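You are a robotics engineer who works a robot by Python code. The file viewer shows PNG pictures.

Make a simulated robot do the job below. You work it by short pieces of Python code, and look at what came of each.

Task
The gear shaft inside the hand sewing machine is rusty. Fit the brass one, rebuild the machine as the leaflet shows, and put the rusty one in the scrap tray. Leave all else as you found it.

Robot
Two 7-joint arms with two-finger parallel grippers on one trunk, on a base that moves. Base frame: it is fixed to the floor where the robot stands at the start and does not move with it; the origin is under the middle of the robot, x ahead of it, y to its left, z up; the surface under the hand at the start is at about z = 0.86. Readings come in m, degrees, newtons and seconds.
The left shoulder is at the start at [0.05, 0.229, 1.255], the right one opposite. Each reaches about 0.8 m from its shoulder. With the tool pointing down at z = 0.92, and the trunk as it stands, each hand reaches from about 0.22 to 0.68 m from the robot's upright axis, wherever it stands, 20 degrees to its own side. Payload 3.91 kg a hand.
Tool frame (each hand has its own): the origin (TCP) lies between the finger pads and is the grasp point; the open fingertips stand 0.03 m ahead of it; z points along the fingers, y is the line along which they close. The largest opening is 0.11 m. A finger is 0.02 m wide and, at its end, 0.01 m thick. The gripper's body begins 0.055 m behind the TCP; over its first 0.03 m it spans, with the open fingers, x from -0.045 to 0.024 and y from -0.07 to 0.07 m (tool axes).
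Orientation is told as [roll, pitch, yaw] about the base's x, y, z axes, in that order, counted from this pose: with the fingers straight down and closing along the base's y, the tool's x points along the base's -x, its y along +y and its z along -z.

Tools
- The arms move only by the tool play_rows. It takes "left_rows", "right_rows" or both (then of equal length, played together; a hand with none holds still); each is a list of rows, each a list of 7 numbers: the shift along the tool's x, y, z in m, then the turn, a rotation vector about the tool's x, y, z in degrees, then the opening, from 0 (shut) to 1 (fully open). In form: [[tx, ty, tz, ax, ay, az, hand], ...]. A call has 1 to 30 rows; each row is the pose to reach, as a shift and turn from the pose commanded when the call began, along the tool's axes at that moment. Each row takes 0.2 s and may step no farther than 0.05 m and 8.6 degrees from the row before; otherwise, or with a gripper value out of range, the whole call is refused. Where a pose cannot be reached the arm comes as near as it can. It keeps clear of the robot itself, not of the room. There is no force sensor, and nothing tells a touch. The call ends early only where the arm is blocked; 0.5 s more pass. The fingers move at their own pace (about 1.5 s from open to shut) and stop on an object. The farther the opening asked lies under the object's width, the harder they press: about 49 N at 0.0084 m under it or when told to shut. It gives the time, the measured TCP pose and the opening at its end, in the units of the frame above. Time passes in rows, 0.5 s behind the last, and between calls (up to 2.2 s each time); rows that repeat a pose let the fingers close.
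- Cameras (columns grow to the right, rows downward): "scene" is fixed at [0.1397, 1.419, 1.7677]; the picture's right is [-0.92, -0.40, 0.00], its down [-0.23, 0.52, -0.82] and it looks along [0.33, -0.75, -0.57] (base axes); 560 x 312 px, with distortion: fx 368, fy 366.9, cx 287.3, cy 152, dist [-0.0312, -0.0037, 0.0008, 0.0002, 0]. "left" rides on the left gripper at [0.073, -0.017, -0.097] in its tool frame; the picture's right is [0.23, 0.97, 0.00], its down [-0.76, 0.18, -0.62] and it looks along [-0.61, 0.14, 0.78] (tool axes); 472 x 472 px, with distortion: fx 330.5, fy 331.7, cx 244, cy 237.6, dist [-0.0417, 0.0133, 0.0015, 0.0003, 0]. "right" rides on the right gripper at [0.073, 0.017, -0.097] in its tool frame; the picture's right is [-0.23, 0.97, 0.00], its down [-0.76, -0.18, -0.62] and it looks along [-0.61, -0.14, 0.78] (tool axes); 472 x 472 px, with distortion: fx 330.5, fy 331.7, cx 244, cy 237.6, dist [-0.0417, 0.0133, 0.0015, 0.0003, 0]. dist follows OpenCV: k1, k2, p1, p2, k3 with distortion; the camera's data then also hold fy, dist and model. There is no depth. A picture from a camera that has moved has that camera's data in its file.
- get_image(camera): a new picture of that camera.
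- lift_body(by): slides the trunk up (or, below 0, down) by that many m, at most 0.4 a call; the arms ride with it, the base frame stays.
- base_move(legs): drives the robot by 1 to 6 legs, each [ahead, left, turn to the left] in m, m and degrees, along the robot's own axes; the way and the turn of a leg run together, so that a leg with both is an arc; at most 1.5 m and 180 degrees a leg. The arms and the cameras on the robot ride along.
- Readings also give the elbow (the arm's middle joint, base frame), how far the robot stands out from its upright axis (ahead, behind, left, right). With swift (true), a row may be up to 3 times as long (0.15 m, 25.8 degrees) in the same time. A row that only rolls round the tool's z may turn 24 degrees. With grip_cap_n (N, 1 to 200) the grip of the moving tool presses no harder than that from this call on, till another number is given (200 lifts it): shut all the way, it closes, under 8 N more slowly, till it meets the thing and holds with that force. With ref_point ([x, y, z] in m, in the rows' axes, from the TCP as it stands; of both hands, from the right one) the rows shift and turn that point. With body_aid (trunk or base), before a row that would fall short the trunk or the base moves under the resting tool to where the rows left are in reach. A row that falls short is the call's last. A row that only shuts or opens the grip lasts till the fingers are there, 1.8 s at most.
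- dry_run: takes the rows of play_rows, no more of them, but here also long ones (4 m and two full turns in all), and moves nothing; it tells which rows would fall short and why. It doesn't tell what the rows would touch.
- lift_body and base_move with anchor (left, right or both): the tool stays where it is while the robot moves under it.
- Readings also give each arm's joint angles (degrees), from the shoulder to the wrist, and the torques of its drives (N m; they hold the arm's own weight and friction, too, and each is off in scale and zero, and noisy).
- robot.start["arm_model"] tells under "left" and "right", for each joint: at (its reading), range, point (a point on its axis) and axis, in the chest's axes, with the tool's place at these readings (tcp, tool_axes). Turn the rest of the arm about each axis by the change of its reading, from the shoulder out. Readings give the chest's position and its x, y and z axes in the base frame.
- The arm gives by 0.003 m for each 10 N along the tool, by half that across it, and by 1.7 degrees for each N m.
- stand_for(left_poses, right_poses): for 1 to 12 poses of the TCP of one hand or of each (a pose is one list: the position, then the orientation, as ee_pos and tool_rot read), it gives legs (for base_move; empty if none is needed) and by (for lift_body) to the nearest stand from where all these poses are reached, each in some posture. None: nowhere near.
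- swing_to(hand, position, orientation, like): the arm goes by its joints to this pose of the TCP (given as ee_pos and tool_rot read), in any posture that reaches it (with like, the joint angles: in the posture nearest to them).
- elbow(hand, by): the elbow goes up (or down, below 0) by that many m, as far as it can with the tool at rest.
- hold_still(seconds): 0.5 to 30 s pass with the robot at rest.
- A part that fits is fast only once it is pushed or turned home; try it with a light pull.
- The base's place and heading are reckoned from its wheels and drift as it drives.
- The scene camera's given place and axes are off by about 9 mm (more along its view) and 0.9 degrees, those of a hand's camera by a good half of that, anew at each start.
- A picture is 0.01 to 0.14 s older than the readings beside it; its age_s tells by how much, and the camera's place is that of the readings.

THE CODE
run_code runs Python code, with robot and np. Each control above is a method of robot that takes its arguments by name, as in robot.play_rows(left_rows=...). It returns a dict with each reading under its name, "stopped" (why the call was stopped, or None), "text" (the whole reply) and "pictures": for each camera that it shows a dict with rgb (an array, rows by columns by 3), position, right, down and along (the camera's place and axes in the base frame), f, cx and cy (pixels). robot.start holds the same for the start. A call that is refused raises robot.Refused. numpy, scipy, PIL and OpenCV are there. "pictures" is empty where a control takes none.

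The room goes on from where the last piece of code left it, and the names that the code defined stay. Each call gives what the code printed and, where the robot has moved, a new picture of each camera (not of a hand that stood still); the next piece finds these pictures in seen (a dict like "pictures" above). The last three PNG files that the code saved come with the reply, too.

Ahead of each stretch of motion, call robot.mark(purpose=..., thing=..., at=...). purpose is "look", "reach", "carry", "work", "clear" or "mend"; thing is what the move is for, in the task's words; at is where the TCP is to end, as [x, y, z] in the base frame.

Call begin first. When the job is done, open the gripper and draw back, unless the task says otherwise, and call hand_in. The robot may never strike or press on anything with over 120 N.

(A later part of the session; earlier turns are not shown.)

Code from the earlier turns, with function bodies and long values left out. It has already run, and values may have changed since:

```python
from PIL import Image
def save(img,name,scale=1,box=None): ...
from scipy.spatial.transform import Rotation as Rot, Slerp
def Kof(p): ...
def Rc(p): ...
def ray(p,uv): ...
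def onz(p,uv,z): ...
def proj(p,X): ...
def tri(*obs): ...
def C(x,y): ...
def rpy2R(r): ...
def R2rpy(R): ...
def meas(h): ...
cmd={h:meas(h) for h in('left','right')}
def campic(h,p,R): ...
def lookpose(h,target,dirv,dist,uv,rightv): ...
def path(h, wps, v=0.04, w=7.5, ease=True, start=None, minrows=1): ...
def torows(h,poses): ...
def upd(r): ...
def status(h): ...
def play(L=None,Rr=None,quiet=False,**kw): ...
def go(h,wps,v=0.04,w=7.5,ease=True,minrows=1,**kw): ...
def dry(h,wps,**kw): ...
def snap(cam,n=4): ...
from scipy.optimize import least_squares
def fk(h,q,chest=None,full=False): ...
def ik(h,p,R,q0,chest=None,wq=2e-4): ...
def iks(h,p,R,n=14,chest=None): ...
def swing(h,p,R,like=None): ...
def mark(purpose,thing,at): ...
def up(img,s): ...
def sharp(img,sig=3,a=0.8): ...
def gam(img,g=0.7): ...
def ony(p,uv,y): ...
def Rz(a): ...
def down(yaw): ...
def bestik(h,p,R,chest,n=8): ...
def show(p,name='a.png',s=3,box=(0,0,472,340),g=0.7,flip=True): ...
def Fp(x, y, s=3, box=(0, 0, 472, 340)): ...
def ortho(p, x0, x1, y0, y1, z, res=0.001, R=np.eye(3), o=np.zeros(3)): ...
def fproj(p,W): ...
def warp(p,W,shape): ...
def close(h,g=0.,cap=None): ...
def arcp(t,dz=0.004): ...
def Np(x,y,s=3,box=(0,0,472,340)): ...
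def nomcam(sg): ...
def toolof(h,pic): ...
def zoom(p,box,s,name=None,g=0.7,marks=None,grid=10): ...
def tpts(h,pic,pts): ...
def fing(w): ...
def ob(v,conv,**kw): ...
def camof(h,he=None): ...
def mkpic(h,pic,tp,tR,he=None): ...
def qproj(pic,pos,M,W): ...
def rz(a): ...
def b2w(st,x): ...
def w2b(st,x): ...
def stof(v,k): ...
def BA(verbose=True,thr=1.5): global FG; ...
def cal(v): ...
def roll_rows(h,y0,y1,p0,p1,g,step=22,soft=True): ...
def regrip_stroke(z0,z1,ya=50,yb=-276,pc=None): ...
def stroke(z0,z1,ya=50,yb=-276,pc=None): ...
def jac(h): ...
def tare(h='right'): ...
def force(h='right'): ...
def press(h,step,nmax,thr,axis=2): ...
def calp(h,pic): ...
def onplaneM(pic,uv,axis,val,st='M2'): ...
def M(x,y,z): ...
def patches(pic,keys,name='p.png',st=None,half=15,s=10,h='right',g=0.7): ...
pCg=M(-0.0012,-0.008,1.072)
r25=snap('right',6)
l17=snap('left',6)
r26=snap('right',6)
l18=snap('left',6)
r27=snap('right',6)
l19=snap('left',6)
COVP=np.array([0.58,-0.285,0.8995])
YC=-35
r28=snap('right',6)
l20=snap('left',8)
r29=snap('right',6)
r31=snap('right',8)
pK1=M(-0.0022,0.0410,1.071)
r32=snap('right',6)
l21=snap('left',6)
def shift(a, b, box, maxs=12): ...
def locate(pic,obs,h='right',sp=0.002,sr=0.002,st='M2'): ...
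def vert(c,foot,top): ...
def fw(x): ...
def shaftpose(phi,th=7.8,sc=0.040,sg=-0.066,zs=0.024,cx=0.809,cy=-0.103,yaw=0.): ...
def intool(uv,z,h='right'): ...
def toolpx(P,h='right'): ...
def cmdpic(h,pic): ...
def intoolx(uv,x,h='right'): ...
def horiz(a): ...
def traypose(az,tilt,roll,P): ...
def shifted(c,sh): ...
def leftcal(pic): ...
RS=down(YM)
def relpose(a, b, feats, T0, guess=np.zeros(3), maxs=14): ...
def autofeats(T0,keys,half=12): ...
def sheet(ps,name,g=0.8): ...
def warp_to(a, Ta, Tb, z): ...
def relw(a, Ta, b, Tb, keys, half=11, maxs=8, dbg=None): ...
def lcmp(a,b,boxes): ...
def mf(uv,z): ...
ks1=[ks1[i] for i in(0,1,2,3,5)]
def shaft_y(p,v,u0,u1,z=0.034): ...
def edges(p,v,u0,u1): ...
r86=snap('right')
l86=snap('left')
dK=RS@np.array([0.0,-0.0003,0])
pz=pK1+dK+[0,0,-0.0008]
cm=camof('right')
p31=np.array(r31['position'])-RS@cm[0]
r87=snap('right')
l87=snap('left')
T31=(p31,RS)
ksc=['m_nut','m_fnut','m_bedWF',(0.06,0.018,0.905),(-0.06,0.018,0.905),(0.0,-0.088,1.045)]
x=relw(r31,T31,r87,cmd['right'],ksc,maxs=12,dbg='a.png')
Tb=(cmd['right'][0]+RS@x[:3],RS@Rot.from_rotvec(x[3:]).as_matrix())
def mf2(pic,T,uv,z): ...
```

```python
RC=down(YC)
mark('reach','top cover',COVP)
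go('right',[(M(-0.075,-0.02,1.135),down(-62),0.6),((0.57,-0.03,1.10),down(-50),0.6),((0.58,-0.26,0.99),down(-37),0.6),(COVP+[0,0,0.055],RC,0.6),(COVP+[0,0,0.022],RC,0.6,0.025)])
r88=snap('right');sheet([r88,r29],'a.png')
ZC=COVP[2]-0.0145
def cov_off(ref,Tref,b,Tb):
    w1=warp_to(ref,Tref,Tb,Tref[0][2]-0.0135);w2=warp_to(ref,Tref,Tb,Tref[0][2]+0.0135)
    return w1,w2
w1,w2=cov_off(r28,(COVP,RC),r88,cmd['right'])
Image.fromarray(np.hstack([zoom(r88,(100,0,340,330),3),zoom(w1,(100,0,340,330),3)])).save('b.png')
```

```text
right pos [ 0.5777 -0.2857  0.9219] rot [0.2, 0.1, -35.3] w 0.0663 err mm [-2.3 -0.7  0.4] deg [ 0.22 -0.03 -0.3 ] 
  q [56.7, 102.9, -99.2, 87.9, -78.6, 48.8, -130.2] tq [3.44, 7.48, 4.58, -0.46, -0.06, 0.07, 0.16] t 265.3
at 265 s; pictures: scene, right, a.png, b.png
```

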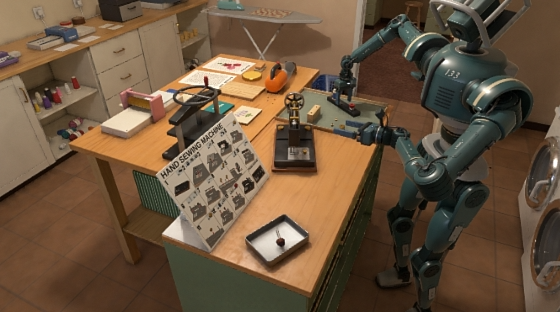

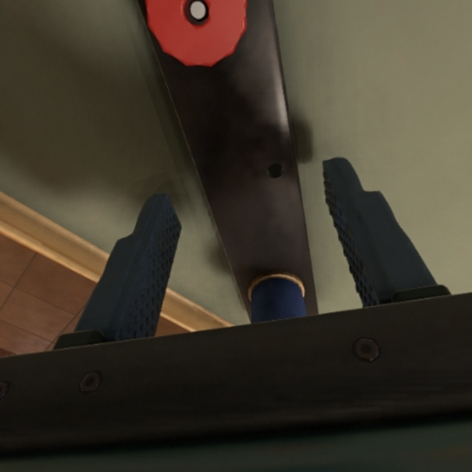

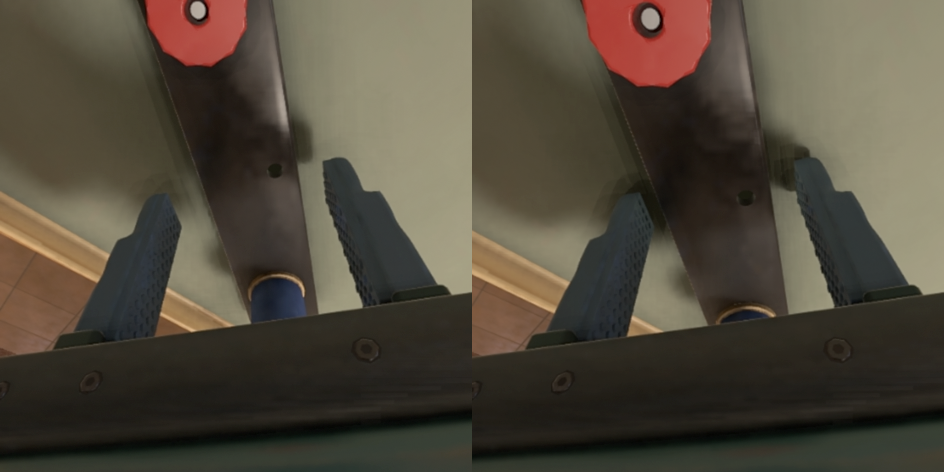

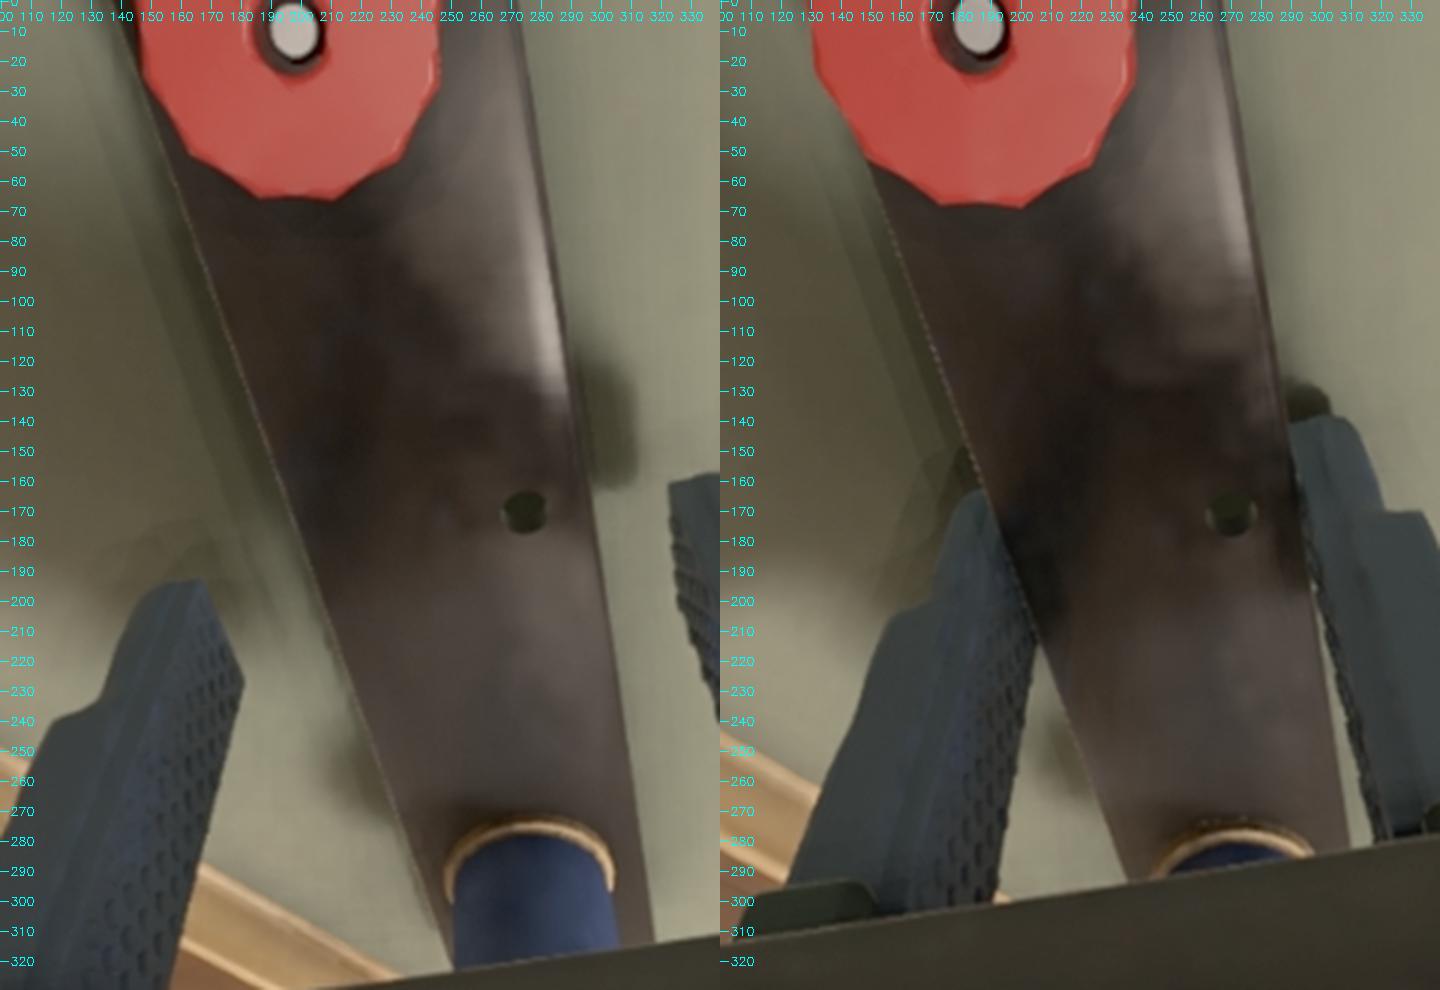

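```python
CG=COVP+RC@np.array([0,0.0013,0])+[0,0,0.0002]
go('right',[(CG,RC,0.5)],v=0.012,quiet=True)
r89=snap('right',3)
def covshift(a,b):
    return [shift(a,b,bx,10) for bx in((260,186,288,212),(150,0,200,40),(130,55,220,95),(250,298,305,320))]
s=covshift(r28,r89);print(s)
if abs(s[0][0][1])<3 and abs(s[0][0][0])<5:
    close('right',0); r90=snap('right',3);print(covshift(r28,r90)); print(covshift(r25,r90)); print(covshift(r26,r90))
    sheet([r90,r28],'a.png')
```

```text
[(array([1.0303, 1.3605]), 0.9), (array([3.185 , 5.5899]), 0.96), (array([3.0347, 3.9146]), 0.99), (array([1.2106, 0.3893]), 0.94)]
right pos [ 0.5793 -0.2834  0.8994] rot [0.2, 0.1, -35.3] w 0.044 err mm [-1.4  0.5 -0.3] deg [ 0.22 -0.03 -0.3 ] 
  q [55.4, 99.7, -101.5, 85.3, -77.3, 45.3, -130.6] tq [3.46, 7.9, 4.06, -0.79, -0.03, 0.02, 0.16] t 267.6
[(array([0.2404, 0.5811]), 0.93), (array([3.0173, 6.0898]), 0.97), (array([2.9041, 3.7838]), 0.98), (array([ 1.3636, -0.343 ]), 0.96)]
[(array([8.1083, 5.1524]), 0.37), (array([2.8844, 5.8014]), 0.96), (array([2.7336, 3.4948]), 0.88), (array([ 1.6439, -0.1411]), 0.92)]
[(array([-10.    ,   1.8818]), 0.36), (array([2.891 , 5.8478]), 0.96), (array([3.124 , 3.4151]), 0.86), (array([ 1.4988, -0.3339]), 0.92)]
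at 268 s; pictures: scene, right, a.png
```

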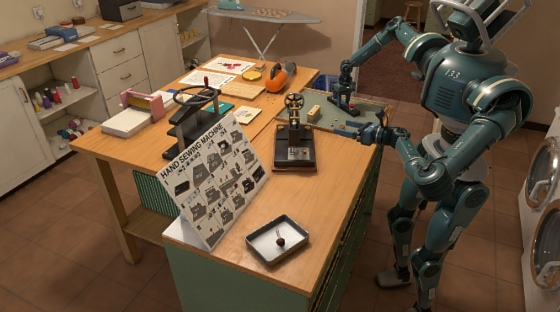

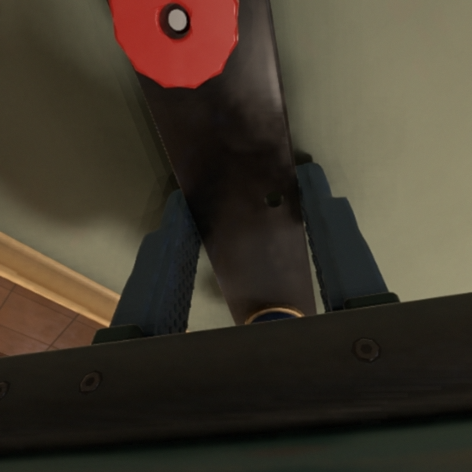

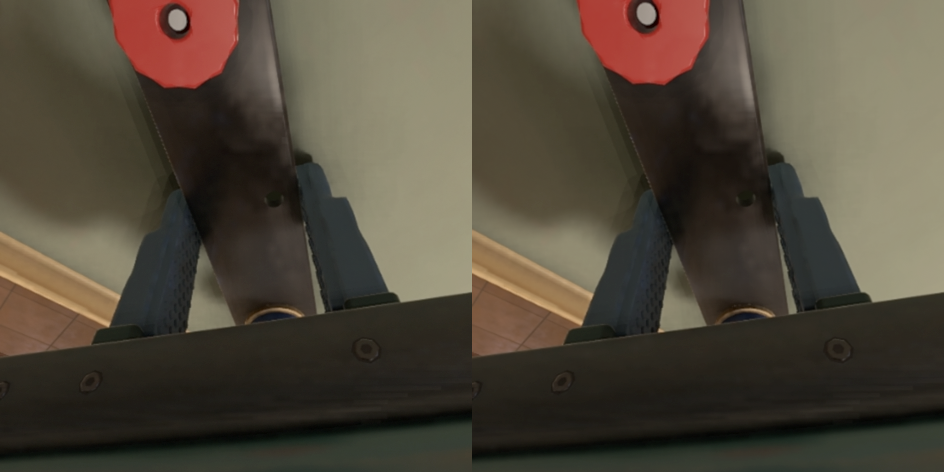

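```python
mark('carry','top cover',pCg)
go('right',[(CG+[0,0,0.03],RC,0,0.018),((0.58,-0.26,0.99),down(-37),0,0.03),((0.57,-0.03,1.10),down(-50),0),(M(-0.075,-0.02,1.14),down(-62),0),(pCg+[0,0,0.062],RS,0,0.03),(pCg+[0,0,0.042],RS,0,0.015)],v=0.035,w=5)
r91=snap('right');l91=snap('left');print(covshift(r27,r91))
sheet([r91,r27],'a.png')
Image.fromarray(np.vstack([zoom(l91,(180,0,440,150),4),zoom(l19,(180,0,440,150),4)])).save('b.png')
```

```text
right pos [0.6624 0.1881 1.115 ] rot [-0.1, 0.0, -67.2] w 0.044 err mm [1.3 1.  1. ] deg [-0.04  0.09 -0.21] 
  q [81.3, 42.4, -70.7, 75.7, -99.7, 101.4, -47.0] tq [16.79, 0.29, 6.4, 1.63, 0.04, -0.05, 0.16] t 272.4
[(array([0.2177, 0.432 ]), 0.96), (array([2.7209, 5.6328]), 0.96), (array([2.6307, 3.4678]), 0.97), (array([ 2.0651, -0.6725]), 0.96)]
at 272 s; pictures: scene, right, a.png, b.png
```

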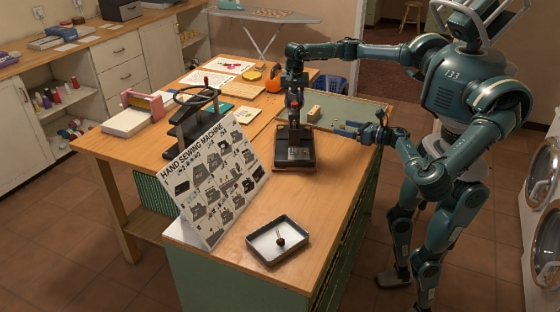

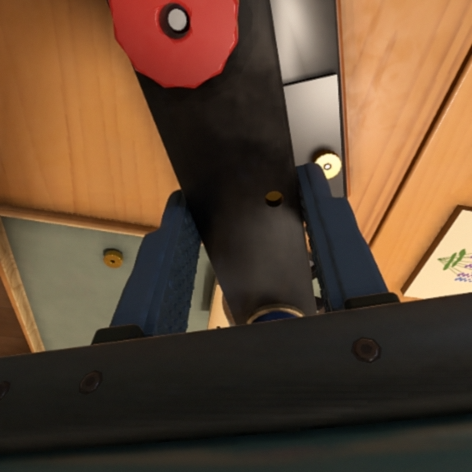

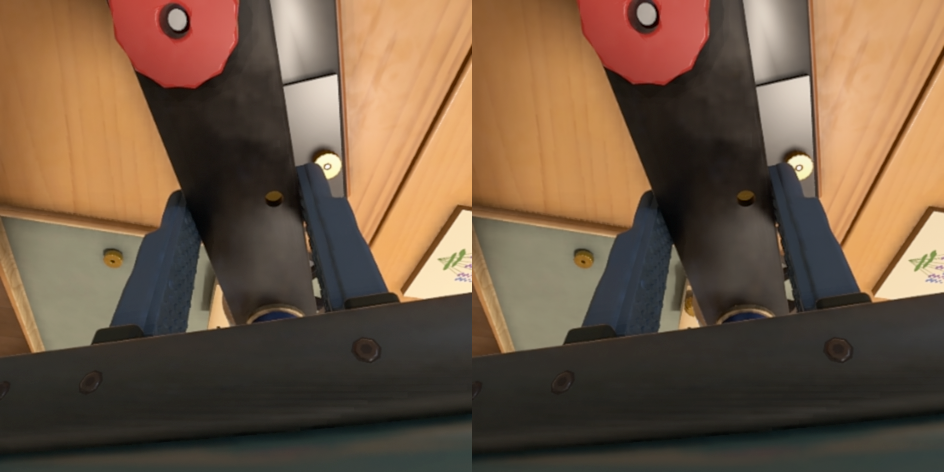

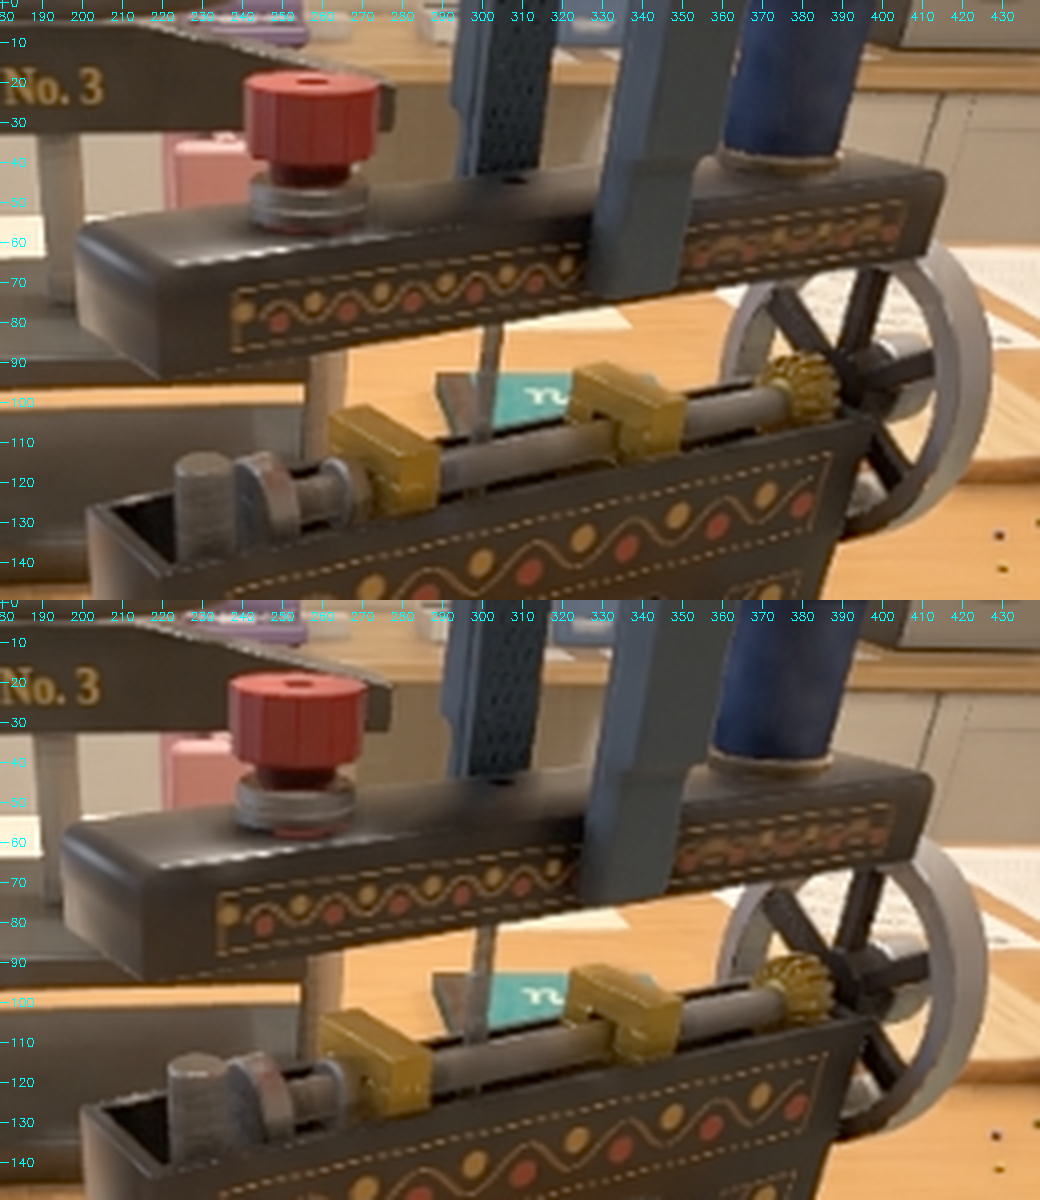

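```python
cm=camof('right')
P3=np.array([intool((273,198),0.0145),intool((175,13),-0.012),intool((175,83),-0.014),intool((275,311),0.012)])
D=np.array([s[0] for s in covshift(r27,r91)])
u0=qproj(r91,cm[0],cm[1],P3)
def f(x): 
    Q=Rot.from_rotvec(x[3:]).apply(P3)+x[:3]
    return np.r_[((qproj(r91,cm[0],cm[1],Q)-u0-D)/0.3).ravel(),x[3:]/0.004]
s=least_squares(f,np.zeros(6),x_scale=1e-3);print('cover in hand',np.round(s.x[:3]*1e3,2),np.round(np.degrees(s.x[3:]),2),np.round(s.fun[:-3]*.3,1));dC=s.x.copy()
B=cmdpic('right',r91)
kc=['m_bnut',mf((335,75),0.905),mf((290,86),0.905),mf((12,211),0.875)]
print(kc)
x=relw(r27,(pCg+[0,0,0.042],RS),r91,cmd['right'],kc,dbg='a.png')
x=relw(r26,(pCg+[0,0,0.014],RS),r91,cmd['right'],kc[:3])
x=relw(r25,(pCg,RS),r91,cmd['right'],kc[:3],dbg='b.png')
lcmp(l19,l91,dict(body=(235,140,330,165),covN=(195,50,250,95),covM=(250,58,322,88),covW=(352,42,415,68),knob=(238,15,276,58),finger=(322,35,355,78)))
```

```text
cover in hand [-1.19  0.31  1.43] [ 0.15 -0.17 -0.37] [ 0.6 -0.1 -0.2  0.   0.1  0.  -0.6 -0. ]
['m_bnut', (0.0740655250084108, -0.013671412272645456, 0.905), (0.0354373619965399, -0.014283876514401701, 0.905), (-0.3172055404496335, -0.08827642553222341, 0.875)]
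err [ 0.05  0.57 -1.68] [ 0.14 -0.    0.33] res 0.38 q [0.96, 1.0, 0.98, 0.99] 
  px [[-0.1, -0.9], [-0.1, -1.1], [-0.6, -0.7], [2.5, 0.1]]
err [-0.99  0.86  0.82] [ 0.   -0.   -0.03] res 1.98 q [0.81, 0.95, 0.99] 
  px [[-0.9, -0.1], [-1.4, -0.7], [0.9, -0.9]]
err [-1.05  0.68  1.13] [ 0.    0.   -0.03] res 2.47 q [0.56, 0.97, 0.98] 
  px [[-0.6, 0.0], [-1.1, -0.7], [1.7, -1.1]]
body (array([ 1.2836, -0.1325]), 0.97); covN (array([ 3.5423, -0.6319]), 0.92); covM (array([ 3.251 , -0.6604]), 0.92); covW (array([ 3.0142, -0.7654]), 0.91); knob (array([ 3.2918, -0.4323]), 0.89); finger (array([ 1.6488, -0.4624]), 0.92);
at 272 s; pictures: a.png, b.png
```

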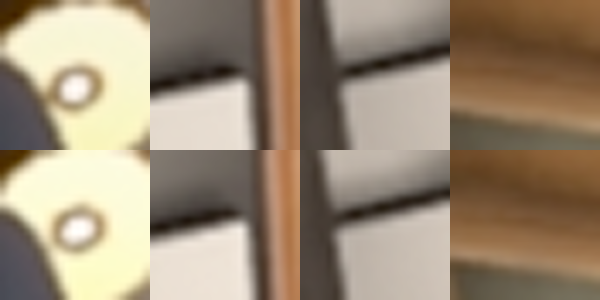

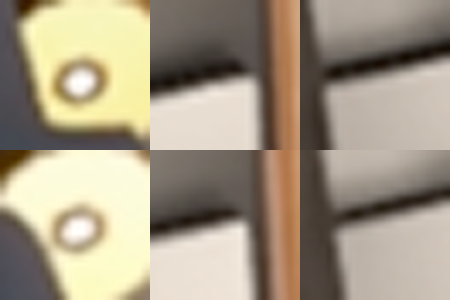

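```python
dV=RS@np.array([0.0016,-0.0007,0])
go('right',[(pCg+dV+[0,0,0.022],RS,0)],v=0.007)
tare()
r92=snap('right');l92=snap('left')
kc=['m_bnut',mf((335,75),0.905),mf((290,86),0.905),mf((12,211),0.875),mf((113,259),0.875)]
for ref,h in((r26,0.014),(r25,0),(r27,0.042)): x=relw(ref,(pCg+[0,0,h],RS),r92,(pCg+[0,0,0.022],RS),kc[:3])
Image.fromarray(np.vstack([zoom(l92,(180,20,440,150),4),zoom(l18,(180,20,440,150),4)])).save('b.png')
Image.fromarray(np.hstack([zoom(r92,(250,175,300,225),12,g=.5),zoom(r26,(250,175,300,225),12,g=.5)])).save('a.png')
lcmp(l18,l92,dict(body=(235,140,330,165)))
for nm,bx in dict(covN=(195,85,250,118),covM=(250,85,318,112),covW=(352,66,410,92),knob=(238,45,276,88)).items(): print(nm,shift(l18,l92,bx,14))
```

```text
right pos [0.6598 0.1897 1.0934] rot [-0.1, 0.0, -67.2] w 0.044 err mm [-0.1  1.4 -0.6] deg [-0.04  0.09 -0.21] 
  q [79.2, 42.5, -71.3, 76.3, -100.5, 99.1, -46.6] tq [16.47, 1.16, 6.32, 1.84, 0.0, -0.07, 0.15] t 273.6
err [ 1.49 -0.27  1.05] [-0.02  0.01  0.07] res 0.25 q [0.99, 0.99, 0.97] 
  px [[0.9, 1.9], [0.7, 2.1], [0.4, 2.3]]
err [ 1.65 -0.74  0.65] [-0.01  0.01  0.05] res 0.15 q [0.69, 0.99, 0.99] 
  px [[1.3, 1.9], [1.0, 2.1], [1.2, 2.1]]
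err [ 1.91 -1.52 -0.74] [-0.01  0.    0.06] res 3.24 q [0.85, 0.97, 0.96] 
  px [[1.8, 0.8], [2.1, 1.7], [-1.2, 2.4]]
body (array([ 1.5348, -0.4806]), 0.94); 
covN (array([ 2.0215, -8.0209]), 0.82)
covM (array([ 2.6121, -7.8413]), 0.74)
covW (array([ 1.6687, -0.8371]), 0.67)
knob (array([ 2.1511, -7.9441]), 0.64)
at 274 s; pictures: scene, right, b.png, a.png
```

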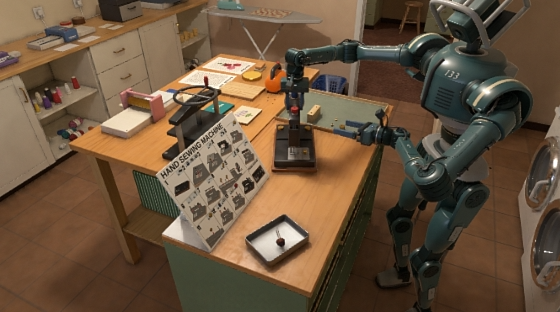

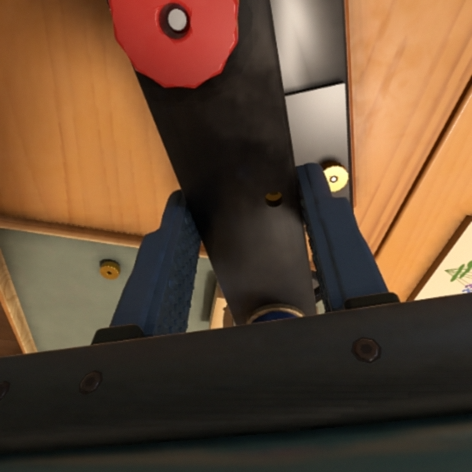

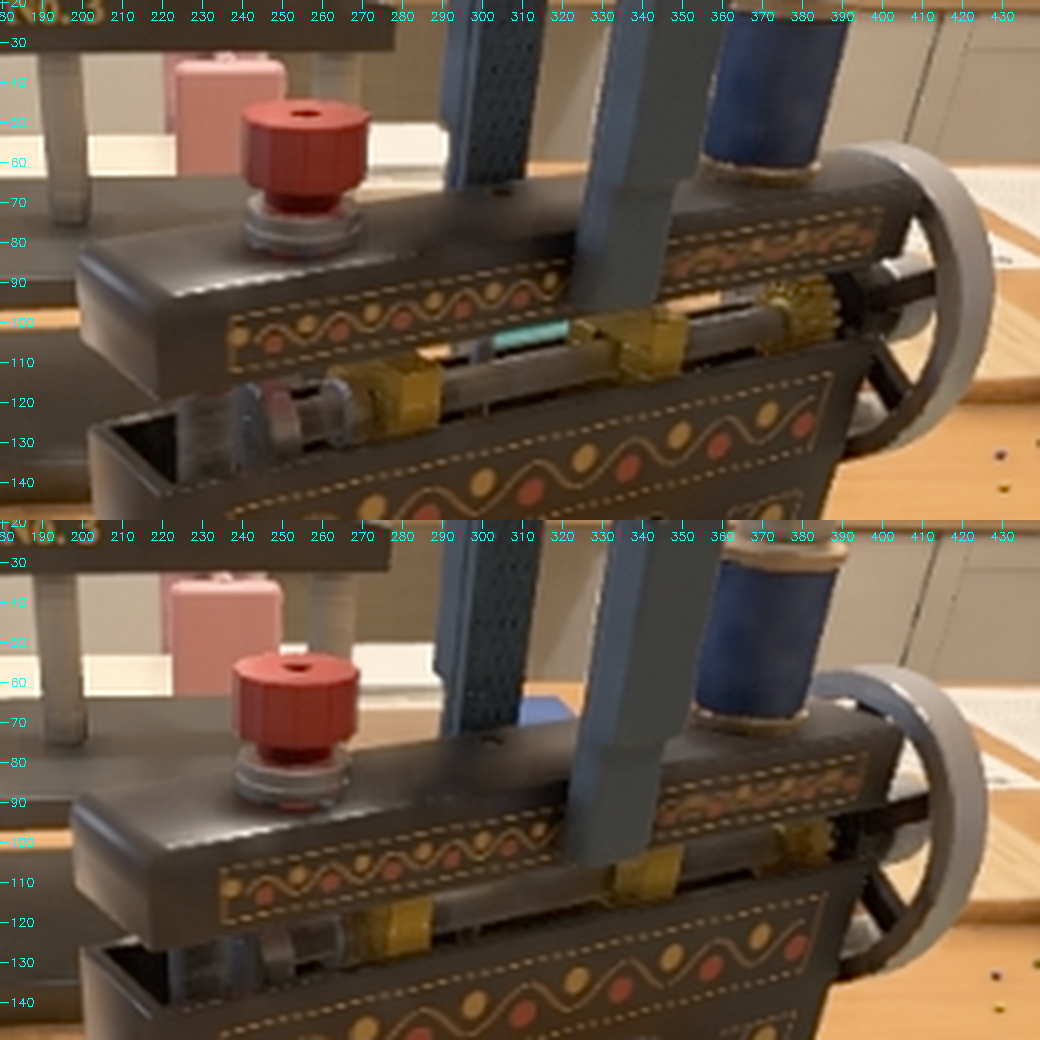

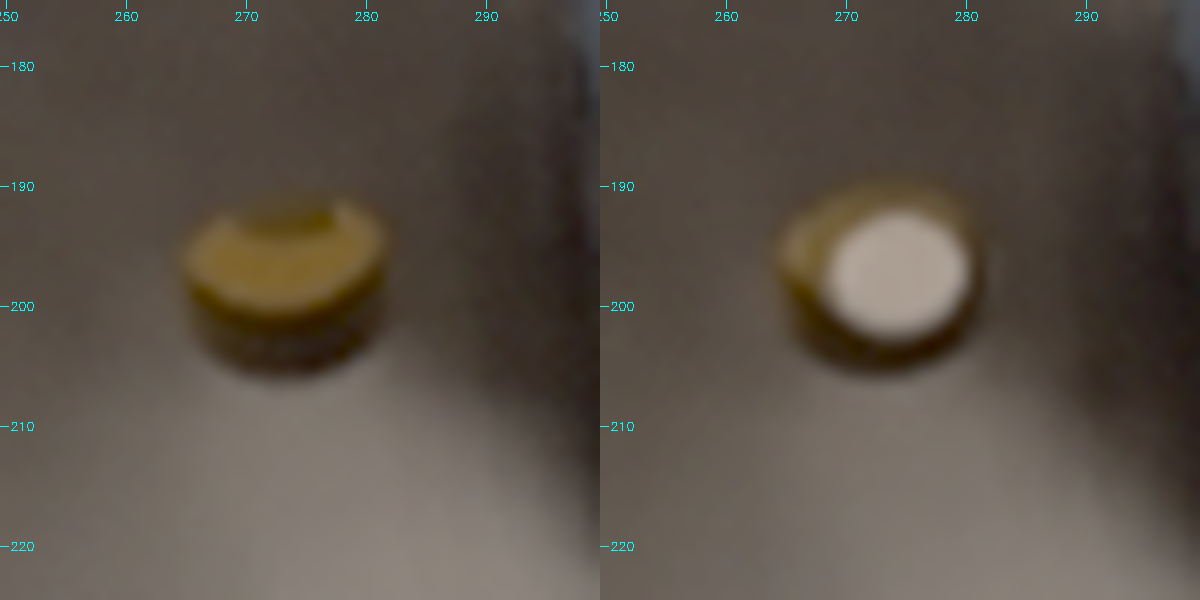

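```python
dV=RS@np.array([0.0015,-0.0004,0])
go('right',[(pCg+dV+[0,0,0.013],RS,0)],v=0.004)
print(force())
r93=snap('right');l93=snap('left')
for ref,h in((r26,0.014),(r25,0)): x=relw(ref,(pCg+[0,0,h],RS),r93,(pCg+[0,0,0.013],RS),kc[:3])
Image.fromarray(np.vstack([zoom(l93,(180,20,440,150),4),zoom(l18,(180,20,440,150),4)])).save('b.png')
Image.fromarray(np.hstack([zoom(r93,(250,175,300,225),12,g=.5),zoom(r26,(250,175,300,225),12,g=.5)])).save('a.png')
lcmp(l18,l93,dict(body=(235,140,330,165),covN=(195,85,250,112),covM=(250,85,318,108),covW=(352,66,400,90),knob=(238,50,270,88)))
```

```text
right pos [0.6602 0.1885 1.0843] rot [-0.1, 0.0, -67.2] w 0.044 err mm [ 0.   0.2 -0.7] deg [-0.04  0.09 -0.21] 
  q [78.3, 42.5, -71.5, 76.1, -100.9, 98.1, -46.9] tq [16.45, 0.79, 6.49, 1.5, 0.0, -0.09, 0.11] t 274.7
(array([0.6, 0.4, 0.1]), array([-0.03,  0.09,  0.03]))
err [1.21 0.16 0.93] [-0.02  0.01  0.08] res 0.36 q [0.95, 0.99, 0.99] 
  px [[0.5, 1.6], [0.1, 1.9], [-0.3, 2.0]]
err [ 1.52 -0.34  0.19] [-0.02  0.01  0.08] res 0.35 q [0.67, 0.97, 0.98] 
  px [[1.0, 1.5], [0.4, 1.9], [0.5, 2.0]]
body (array([ 1.4166, -0.2118]), 0.95); covN (array([2.5239, 2.6197]), 0.84); covM (array([1.465 , 2.7308]), 0.84); covW (array([0.5818, 2.067 ]), 0.85); knob (array([1.4798, 3.0129]), 0.89);
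at 275 s; pictures: scene, right, b.png, a.png
```

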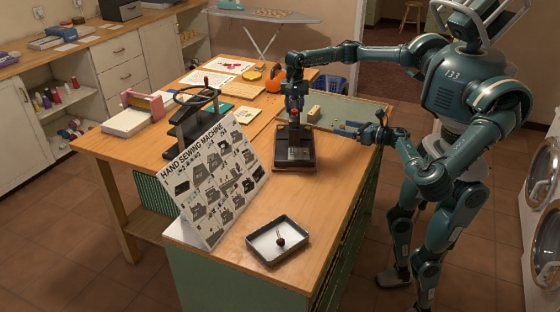

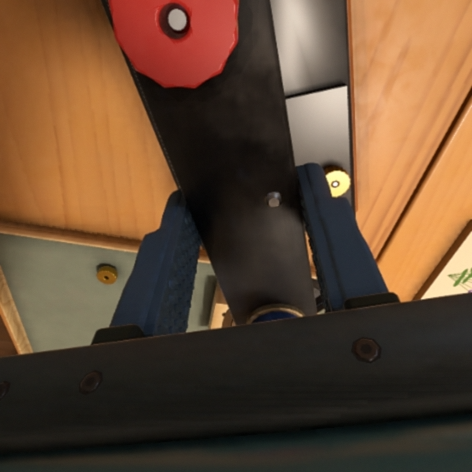

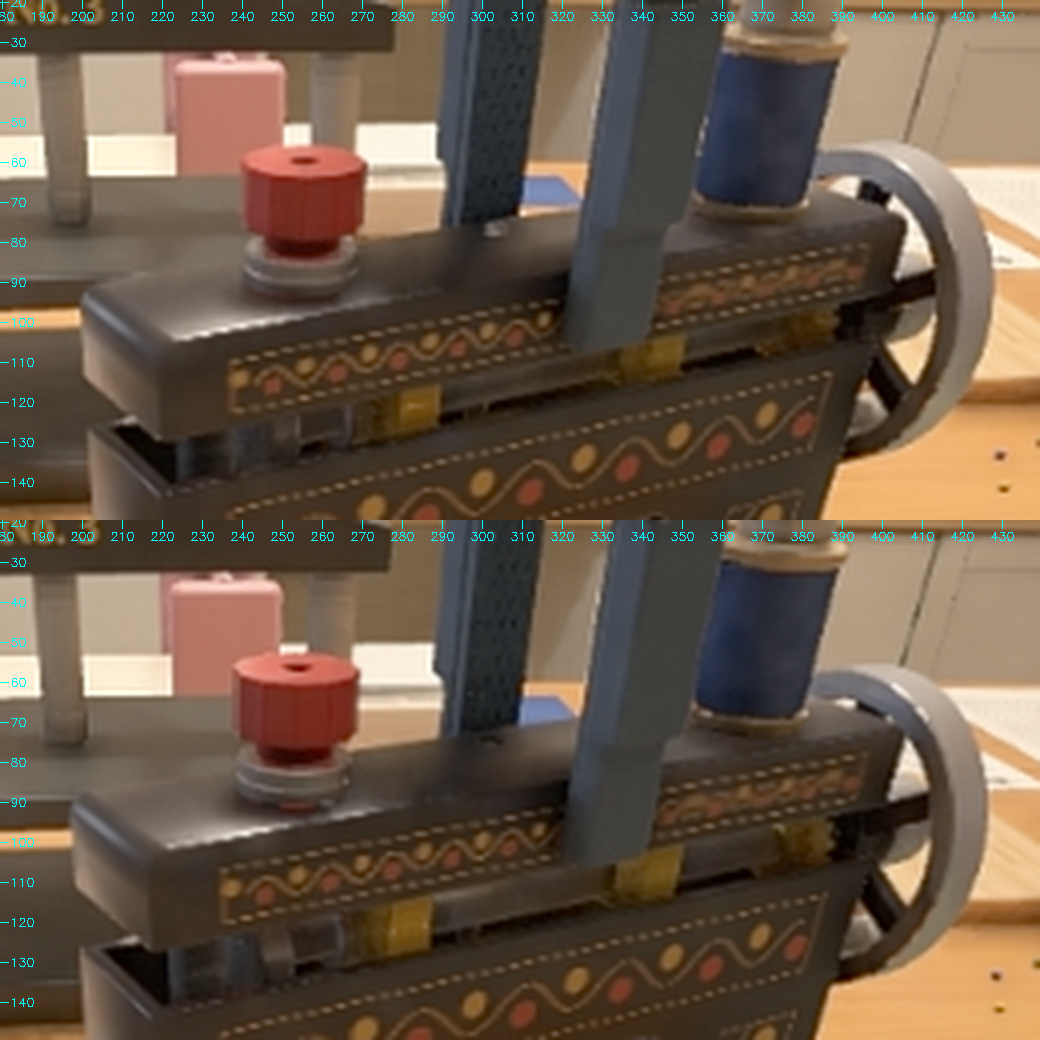

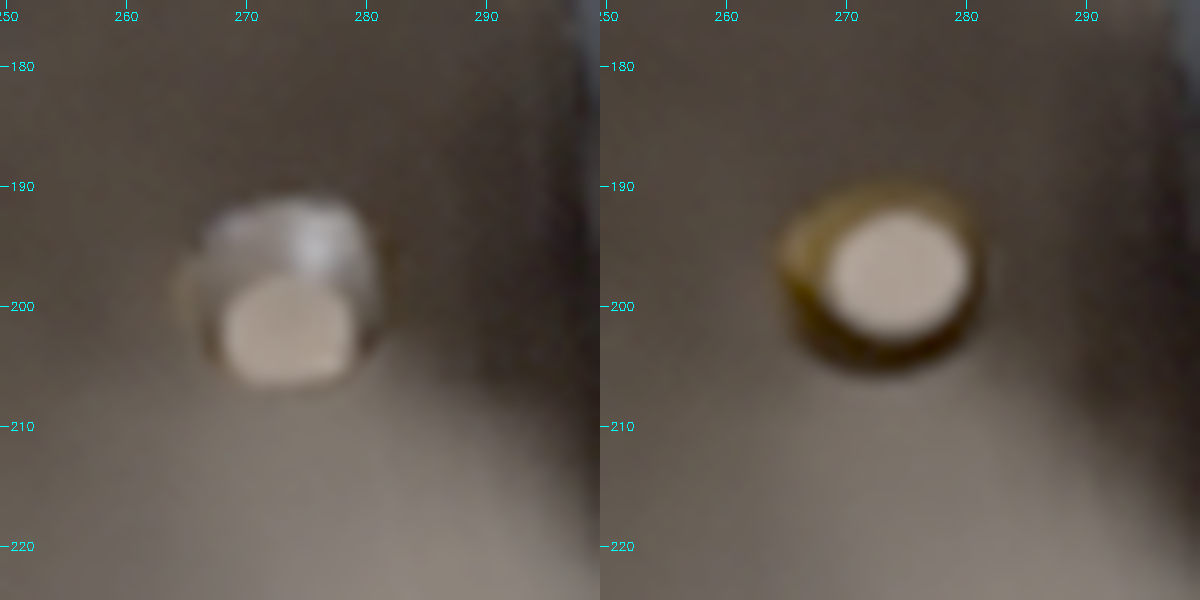

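```python
go('right',[(pCg+dV+[0,0,0.0042],RS,0)],v=0.004)
print(force())
r94=snap('right');l94=snap('left')
x=relw(r25,(pCg,RS),r94,(pCg+[0,0,0.0042],RS),kc[:3])
LBC=dict(body=(235,145,330,170),bodyN=(200,145,240,180),bodyW=(340,115,390,160),covN=(195,102,250,132),covM=(250,100,315,125),covW=(348,80,398,102),knob=(238,68,270,104))
lcmp(l17,l94,LBC)
Image.fromarray(np.vstack([zoom(l94,(180,30,440,170),4),zoom(l17,(180,30,440,170),4)])).save('b.png')
Image.fromarray(np.hstack([zoom(r94,(100,0,330,330),3,g=.5),zoom(r25,(100,0,330,330),3,g=.5)])).save('a.png')
```

```text
right pos [0.6597 0.1882 1.0766] rot [-0.1, 0.0, -67.2] w 0.044 err mm [-0.5 -0.1  0.4] deg [-0.04  0.09 -0.21] 
  q [77.4, 42.5, -71.8, 76.1, -101.3, 97.1, -46.9] tq [16.59, 0.46, 6.34, 1.49, -0.02, -0.07, 0.1] t 275.8
(array([0.6, 0.7, 0. ]), array([-0.11,  0.08,  0.05]))
err [ 2.03 -0.38  0.95] [-0.02  0.01  0.08] res 0.64 q [0.98, 0.99, 0.99] 
  px [[1.1, 2.4], [1.0, 2.8], [0.3, 3.1]]
body (array([ 1.4615, -0.1151]), 0.96); bodyN (array([ 1.9257, -0.2677]), 0.94); bodyW (array([ 1.6611, -0.4571]), 0.94); covN (array([ 1.0906, -3.104 ]), 0.81); covM (array([ 1.6056, -3.3504]), 0.89); covW (array([ 1.9774, -3.2132]), 0.91); knob (array([ 1.6345, -3.7256]), 0.87);
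at 276 s; pictures: scene, right, b.png, a.png
```

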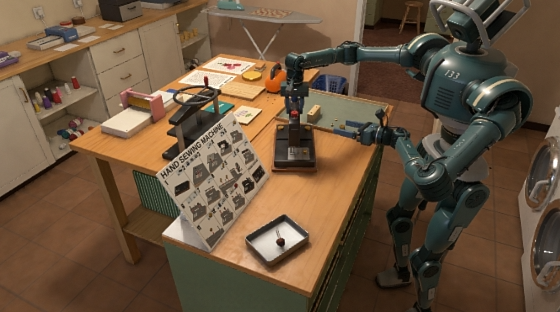

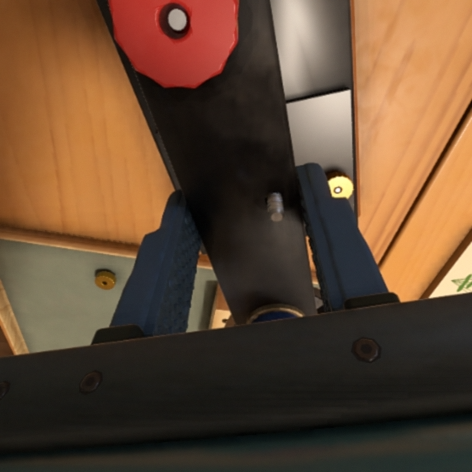

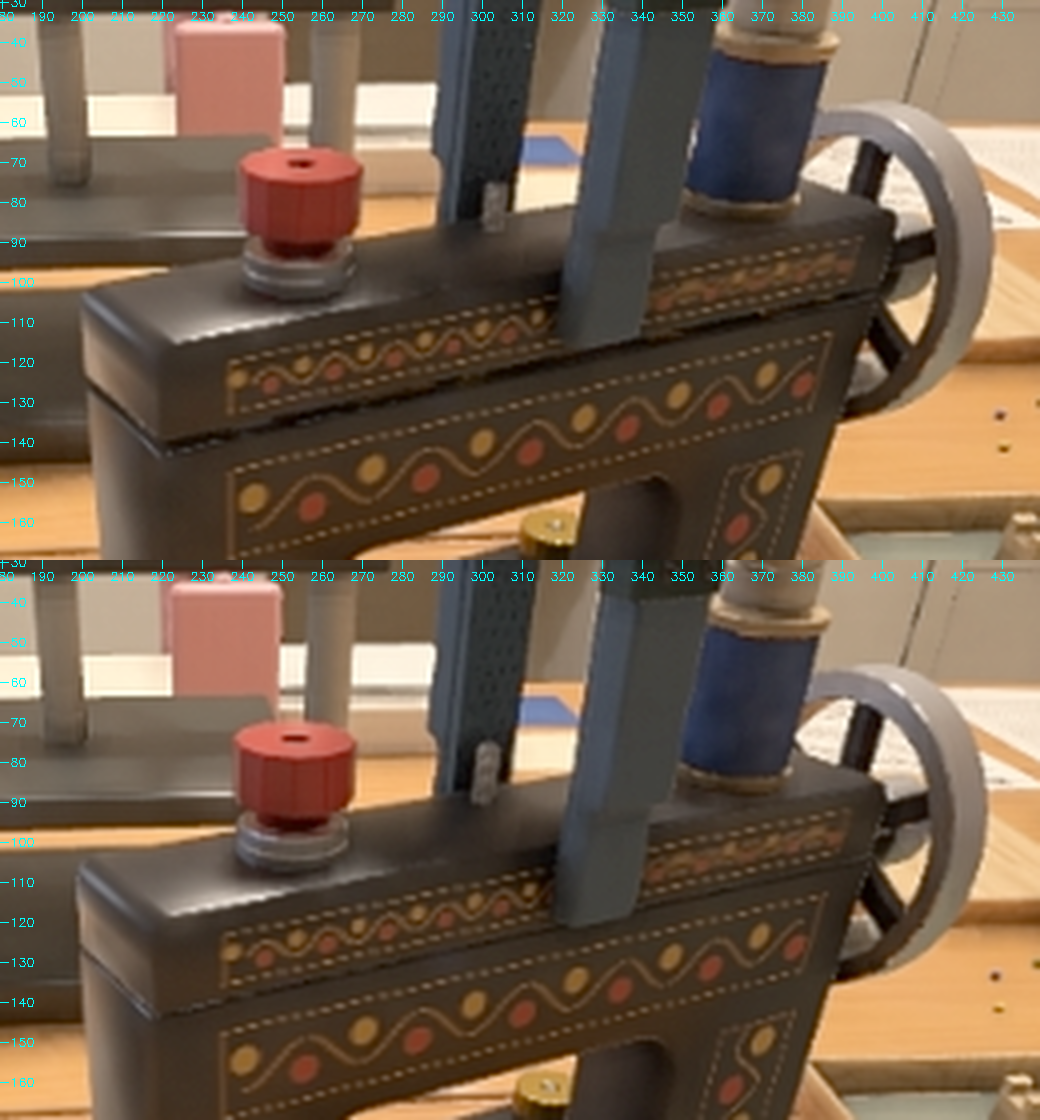

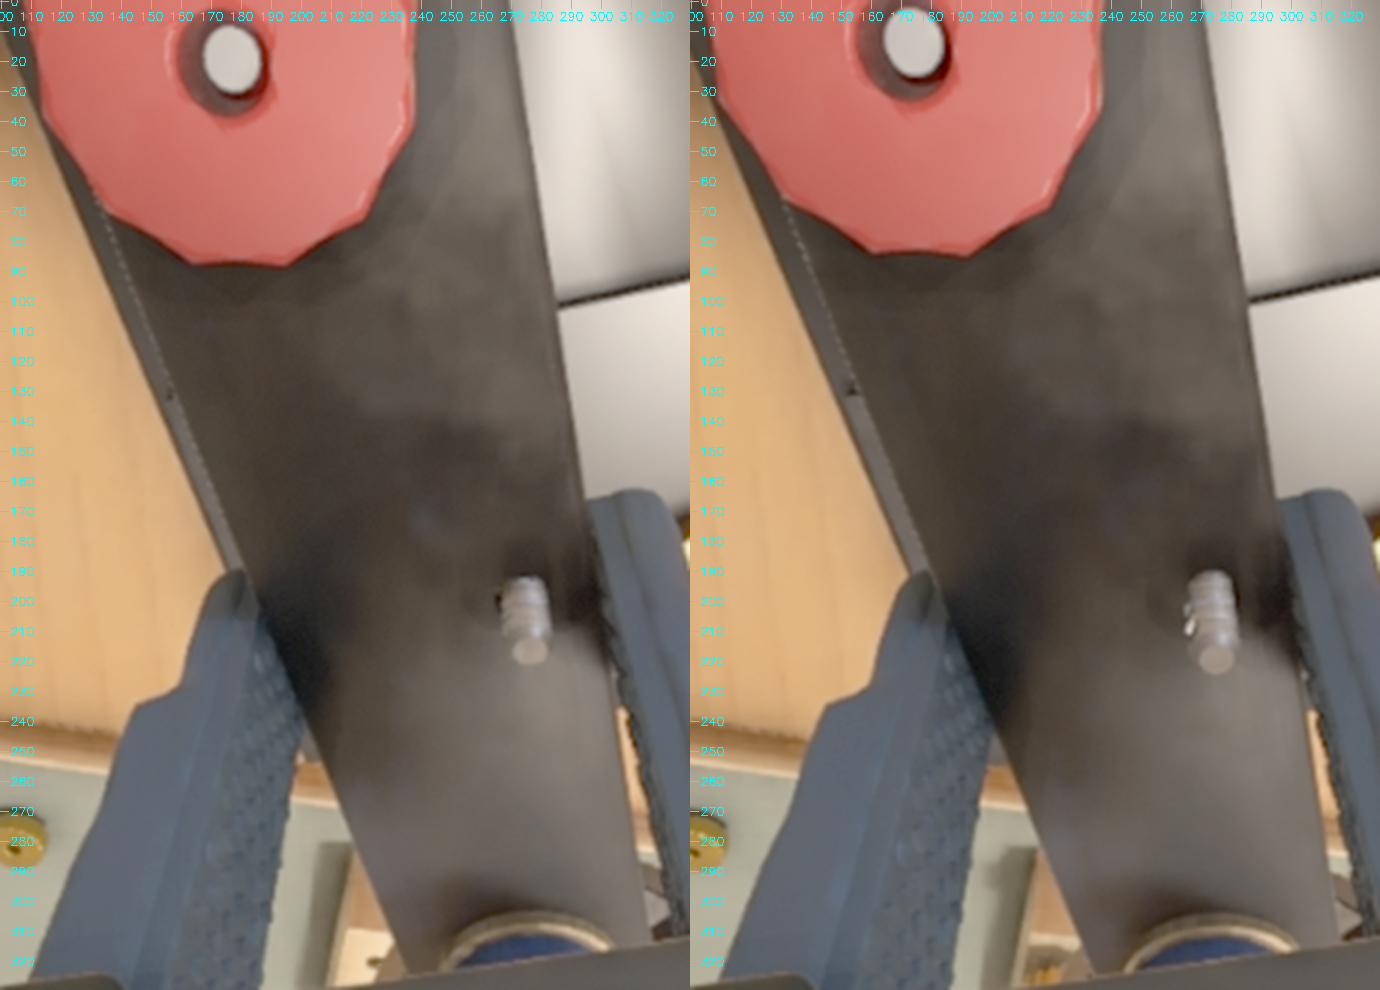

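```python
dV=RS@np.array([0.0012,-0.0002,0])
go('right',[(pCg+dV+[0,0,-0.0018],RS,0)],v=0.003)
print(force())
r95=snap('right');l95=snap('left')
x=relw(r25,(pCg,RS),r95,(pCg,RS),kc[:3])
lcmp(l17,l95,LBC)
Image.fromarray(np.vstack([zoom(l95,(180,30,440,170),4),zoom(l17,(180,30,440,170),4)])).save('b.png')
Image.fromarray(np.hstack([zoom(r95,(250,175,300,235),10,g=.5),zoom(r25,(250,175,300,235),10,g=.5)])).save('a.png')
```

```text
right pos [0.6597 0.1899 1.0733] rot [0.1, -0.1, -67.3] w 0.044 err mm [-0.8  1.8  3.1] deg [-0.05 -0.13 -0.31] 
  q [77.1, 42.5, -71.9, 76.0, -101.6, 96.5, -46.9] tq [13.63, 0.85, 5.0, 1.8, 0.07, -0.25, 0.18] t 276.7
(array([-0.2,  0.8, -5.4]), array([ 0.05, -0.03, -0.03]))
err [ 2.83 -0.03 -3.06] [-0.04  0.01  0.11] res 0.73 q [0.93, 0.98, 0.96] 
  px [[0.2, 0.7], [-0.9, 2.7], [-0.4, 2.5]]
body (array([ 1.3646, -0.0052]), 0.98); bodyN (array([ 1.8291, -0.0927]), 0.95); bodyW (array([1.2993, 0.0389]), 0.97); covN (array([0.9339, 0.0248]), 0.99); covM (array([ 0.8434, -0.0122]), 0.98); covW (array([ 0.7401, -0.1509]), 0.96); knob (array([0.9176, 0.0231]), 0.99);
at 277 s; pictures: scene, b.png, a.png
```

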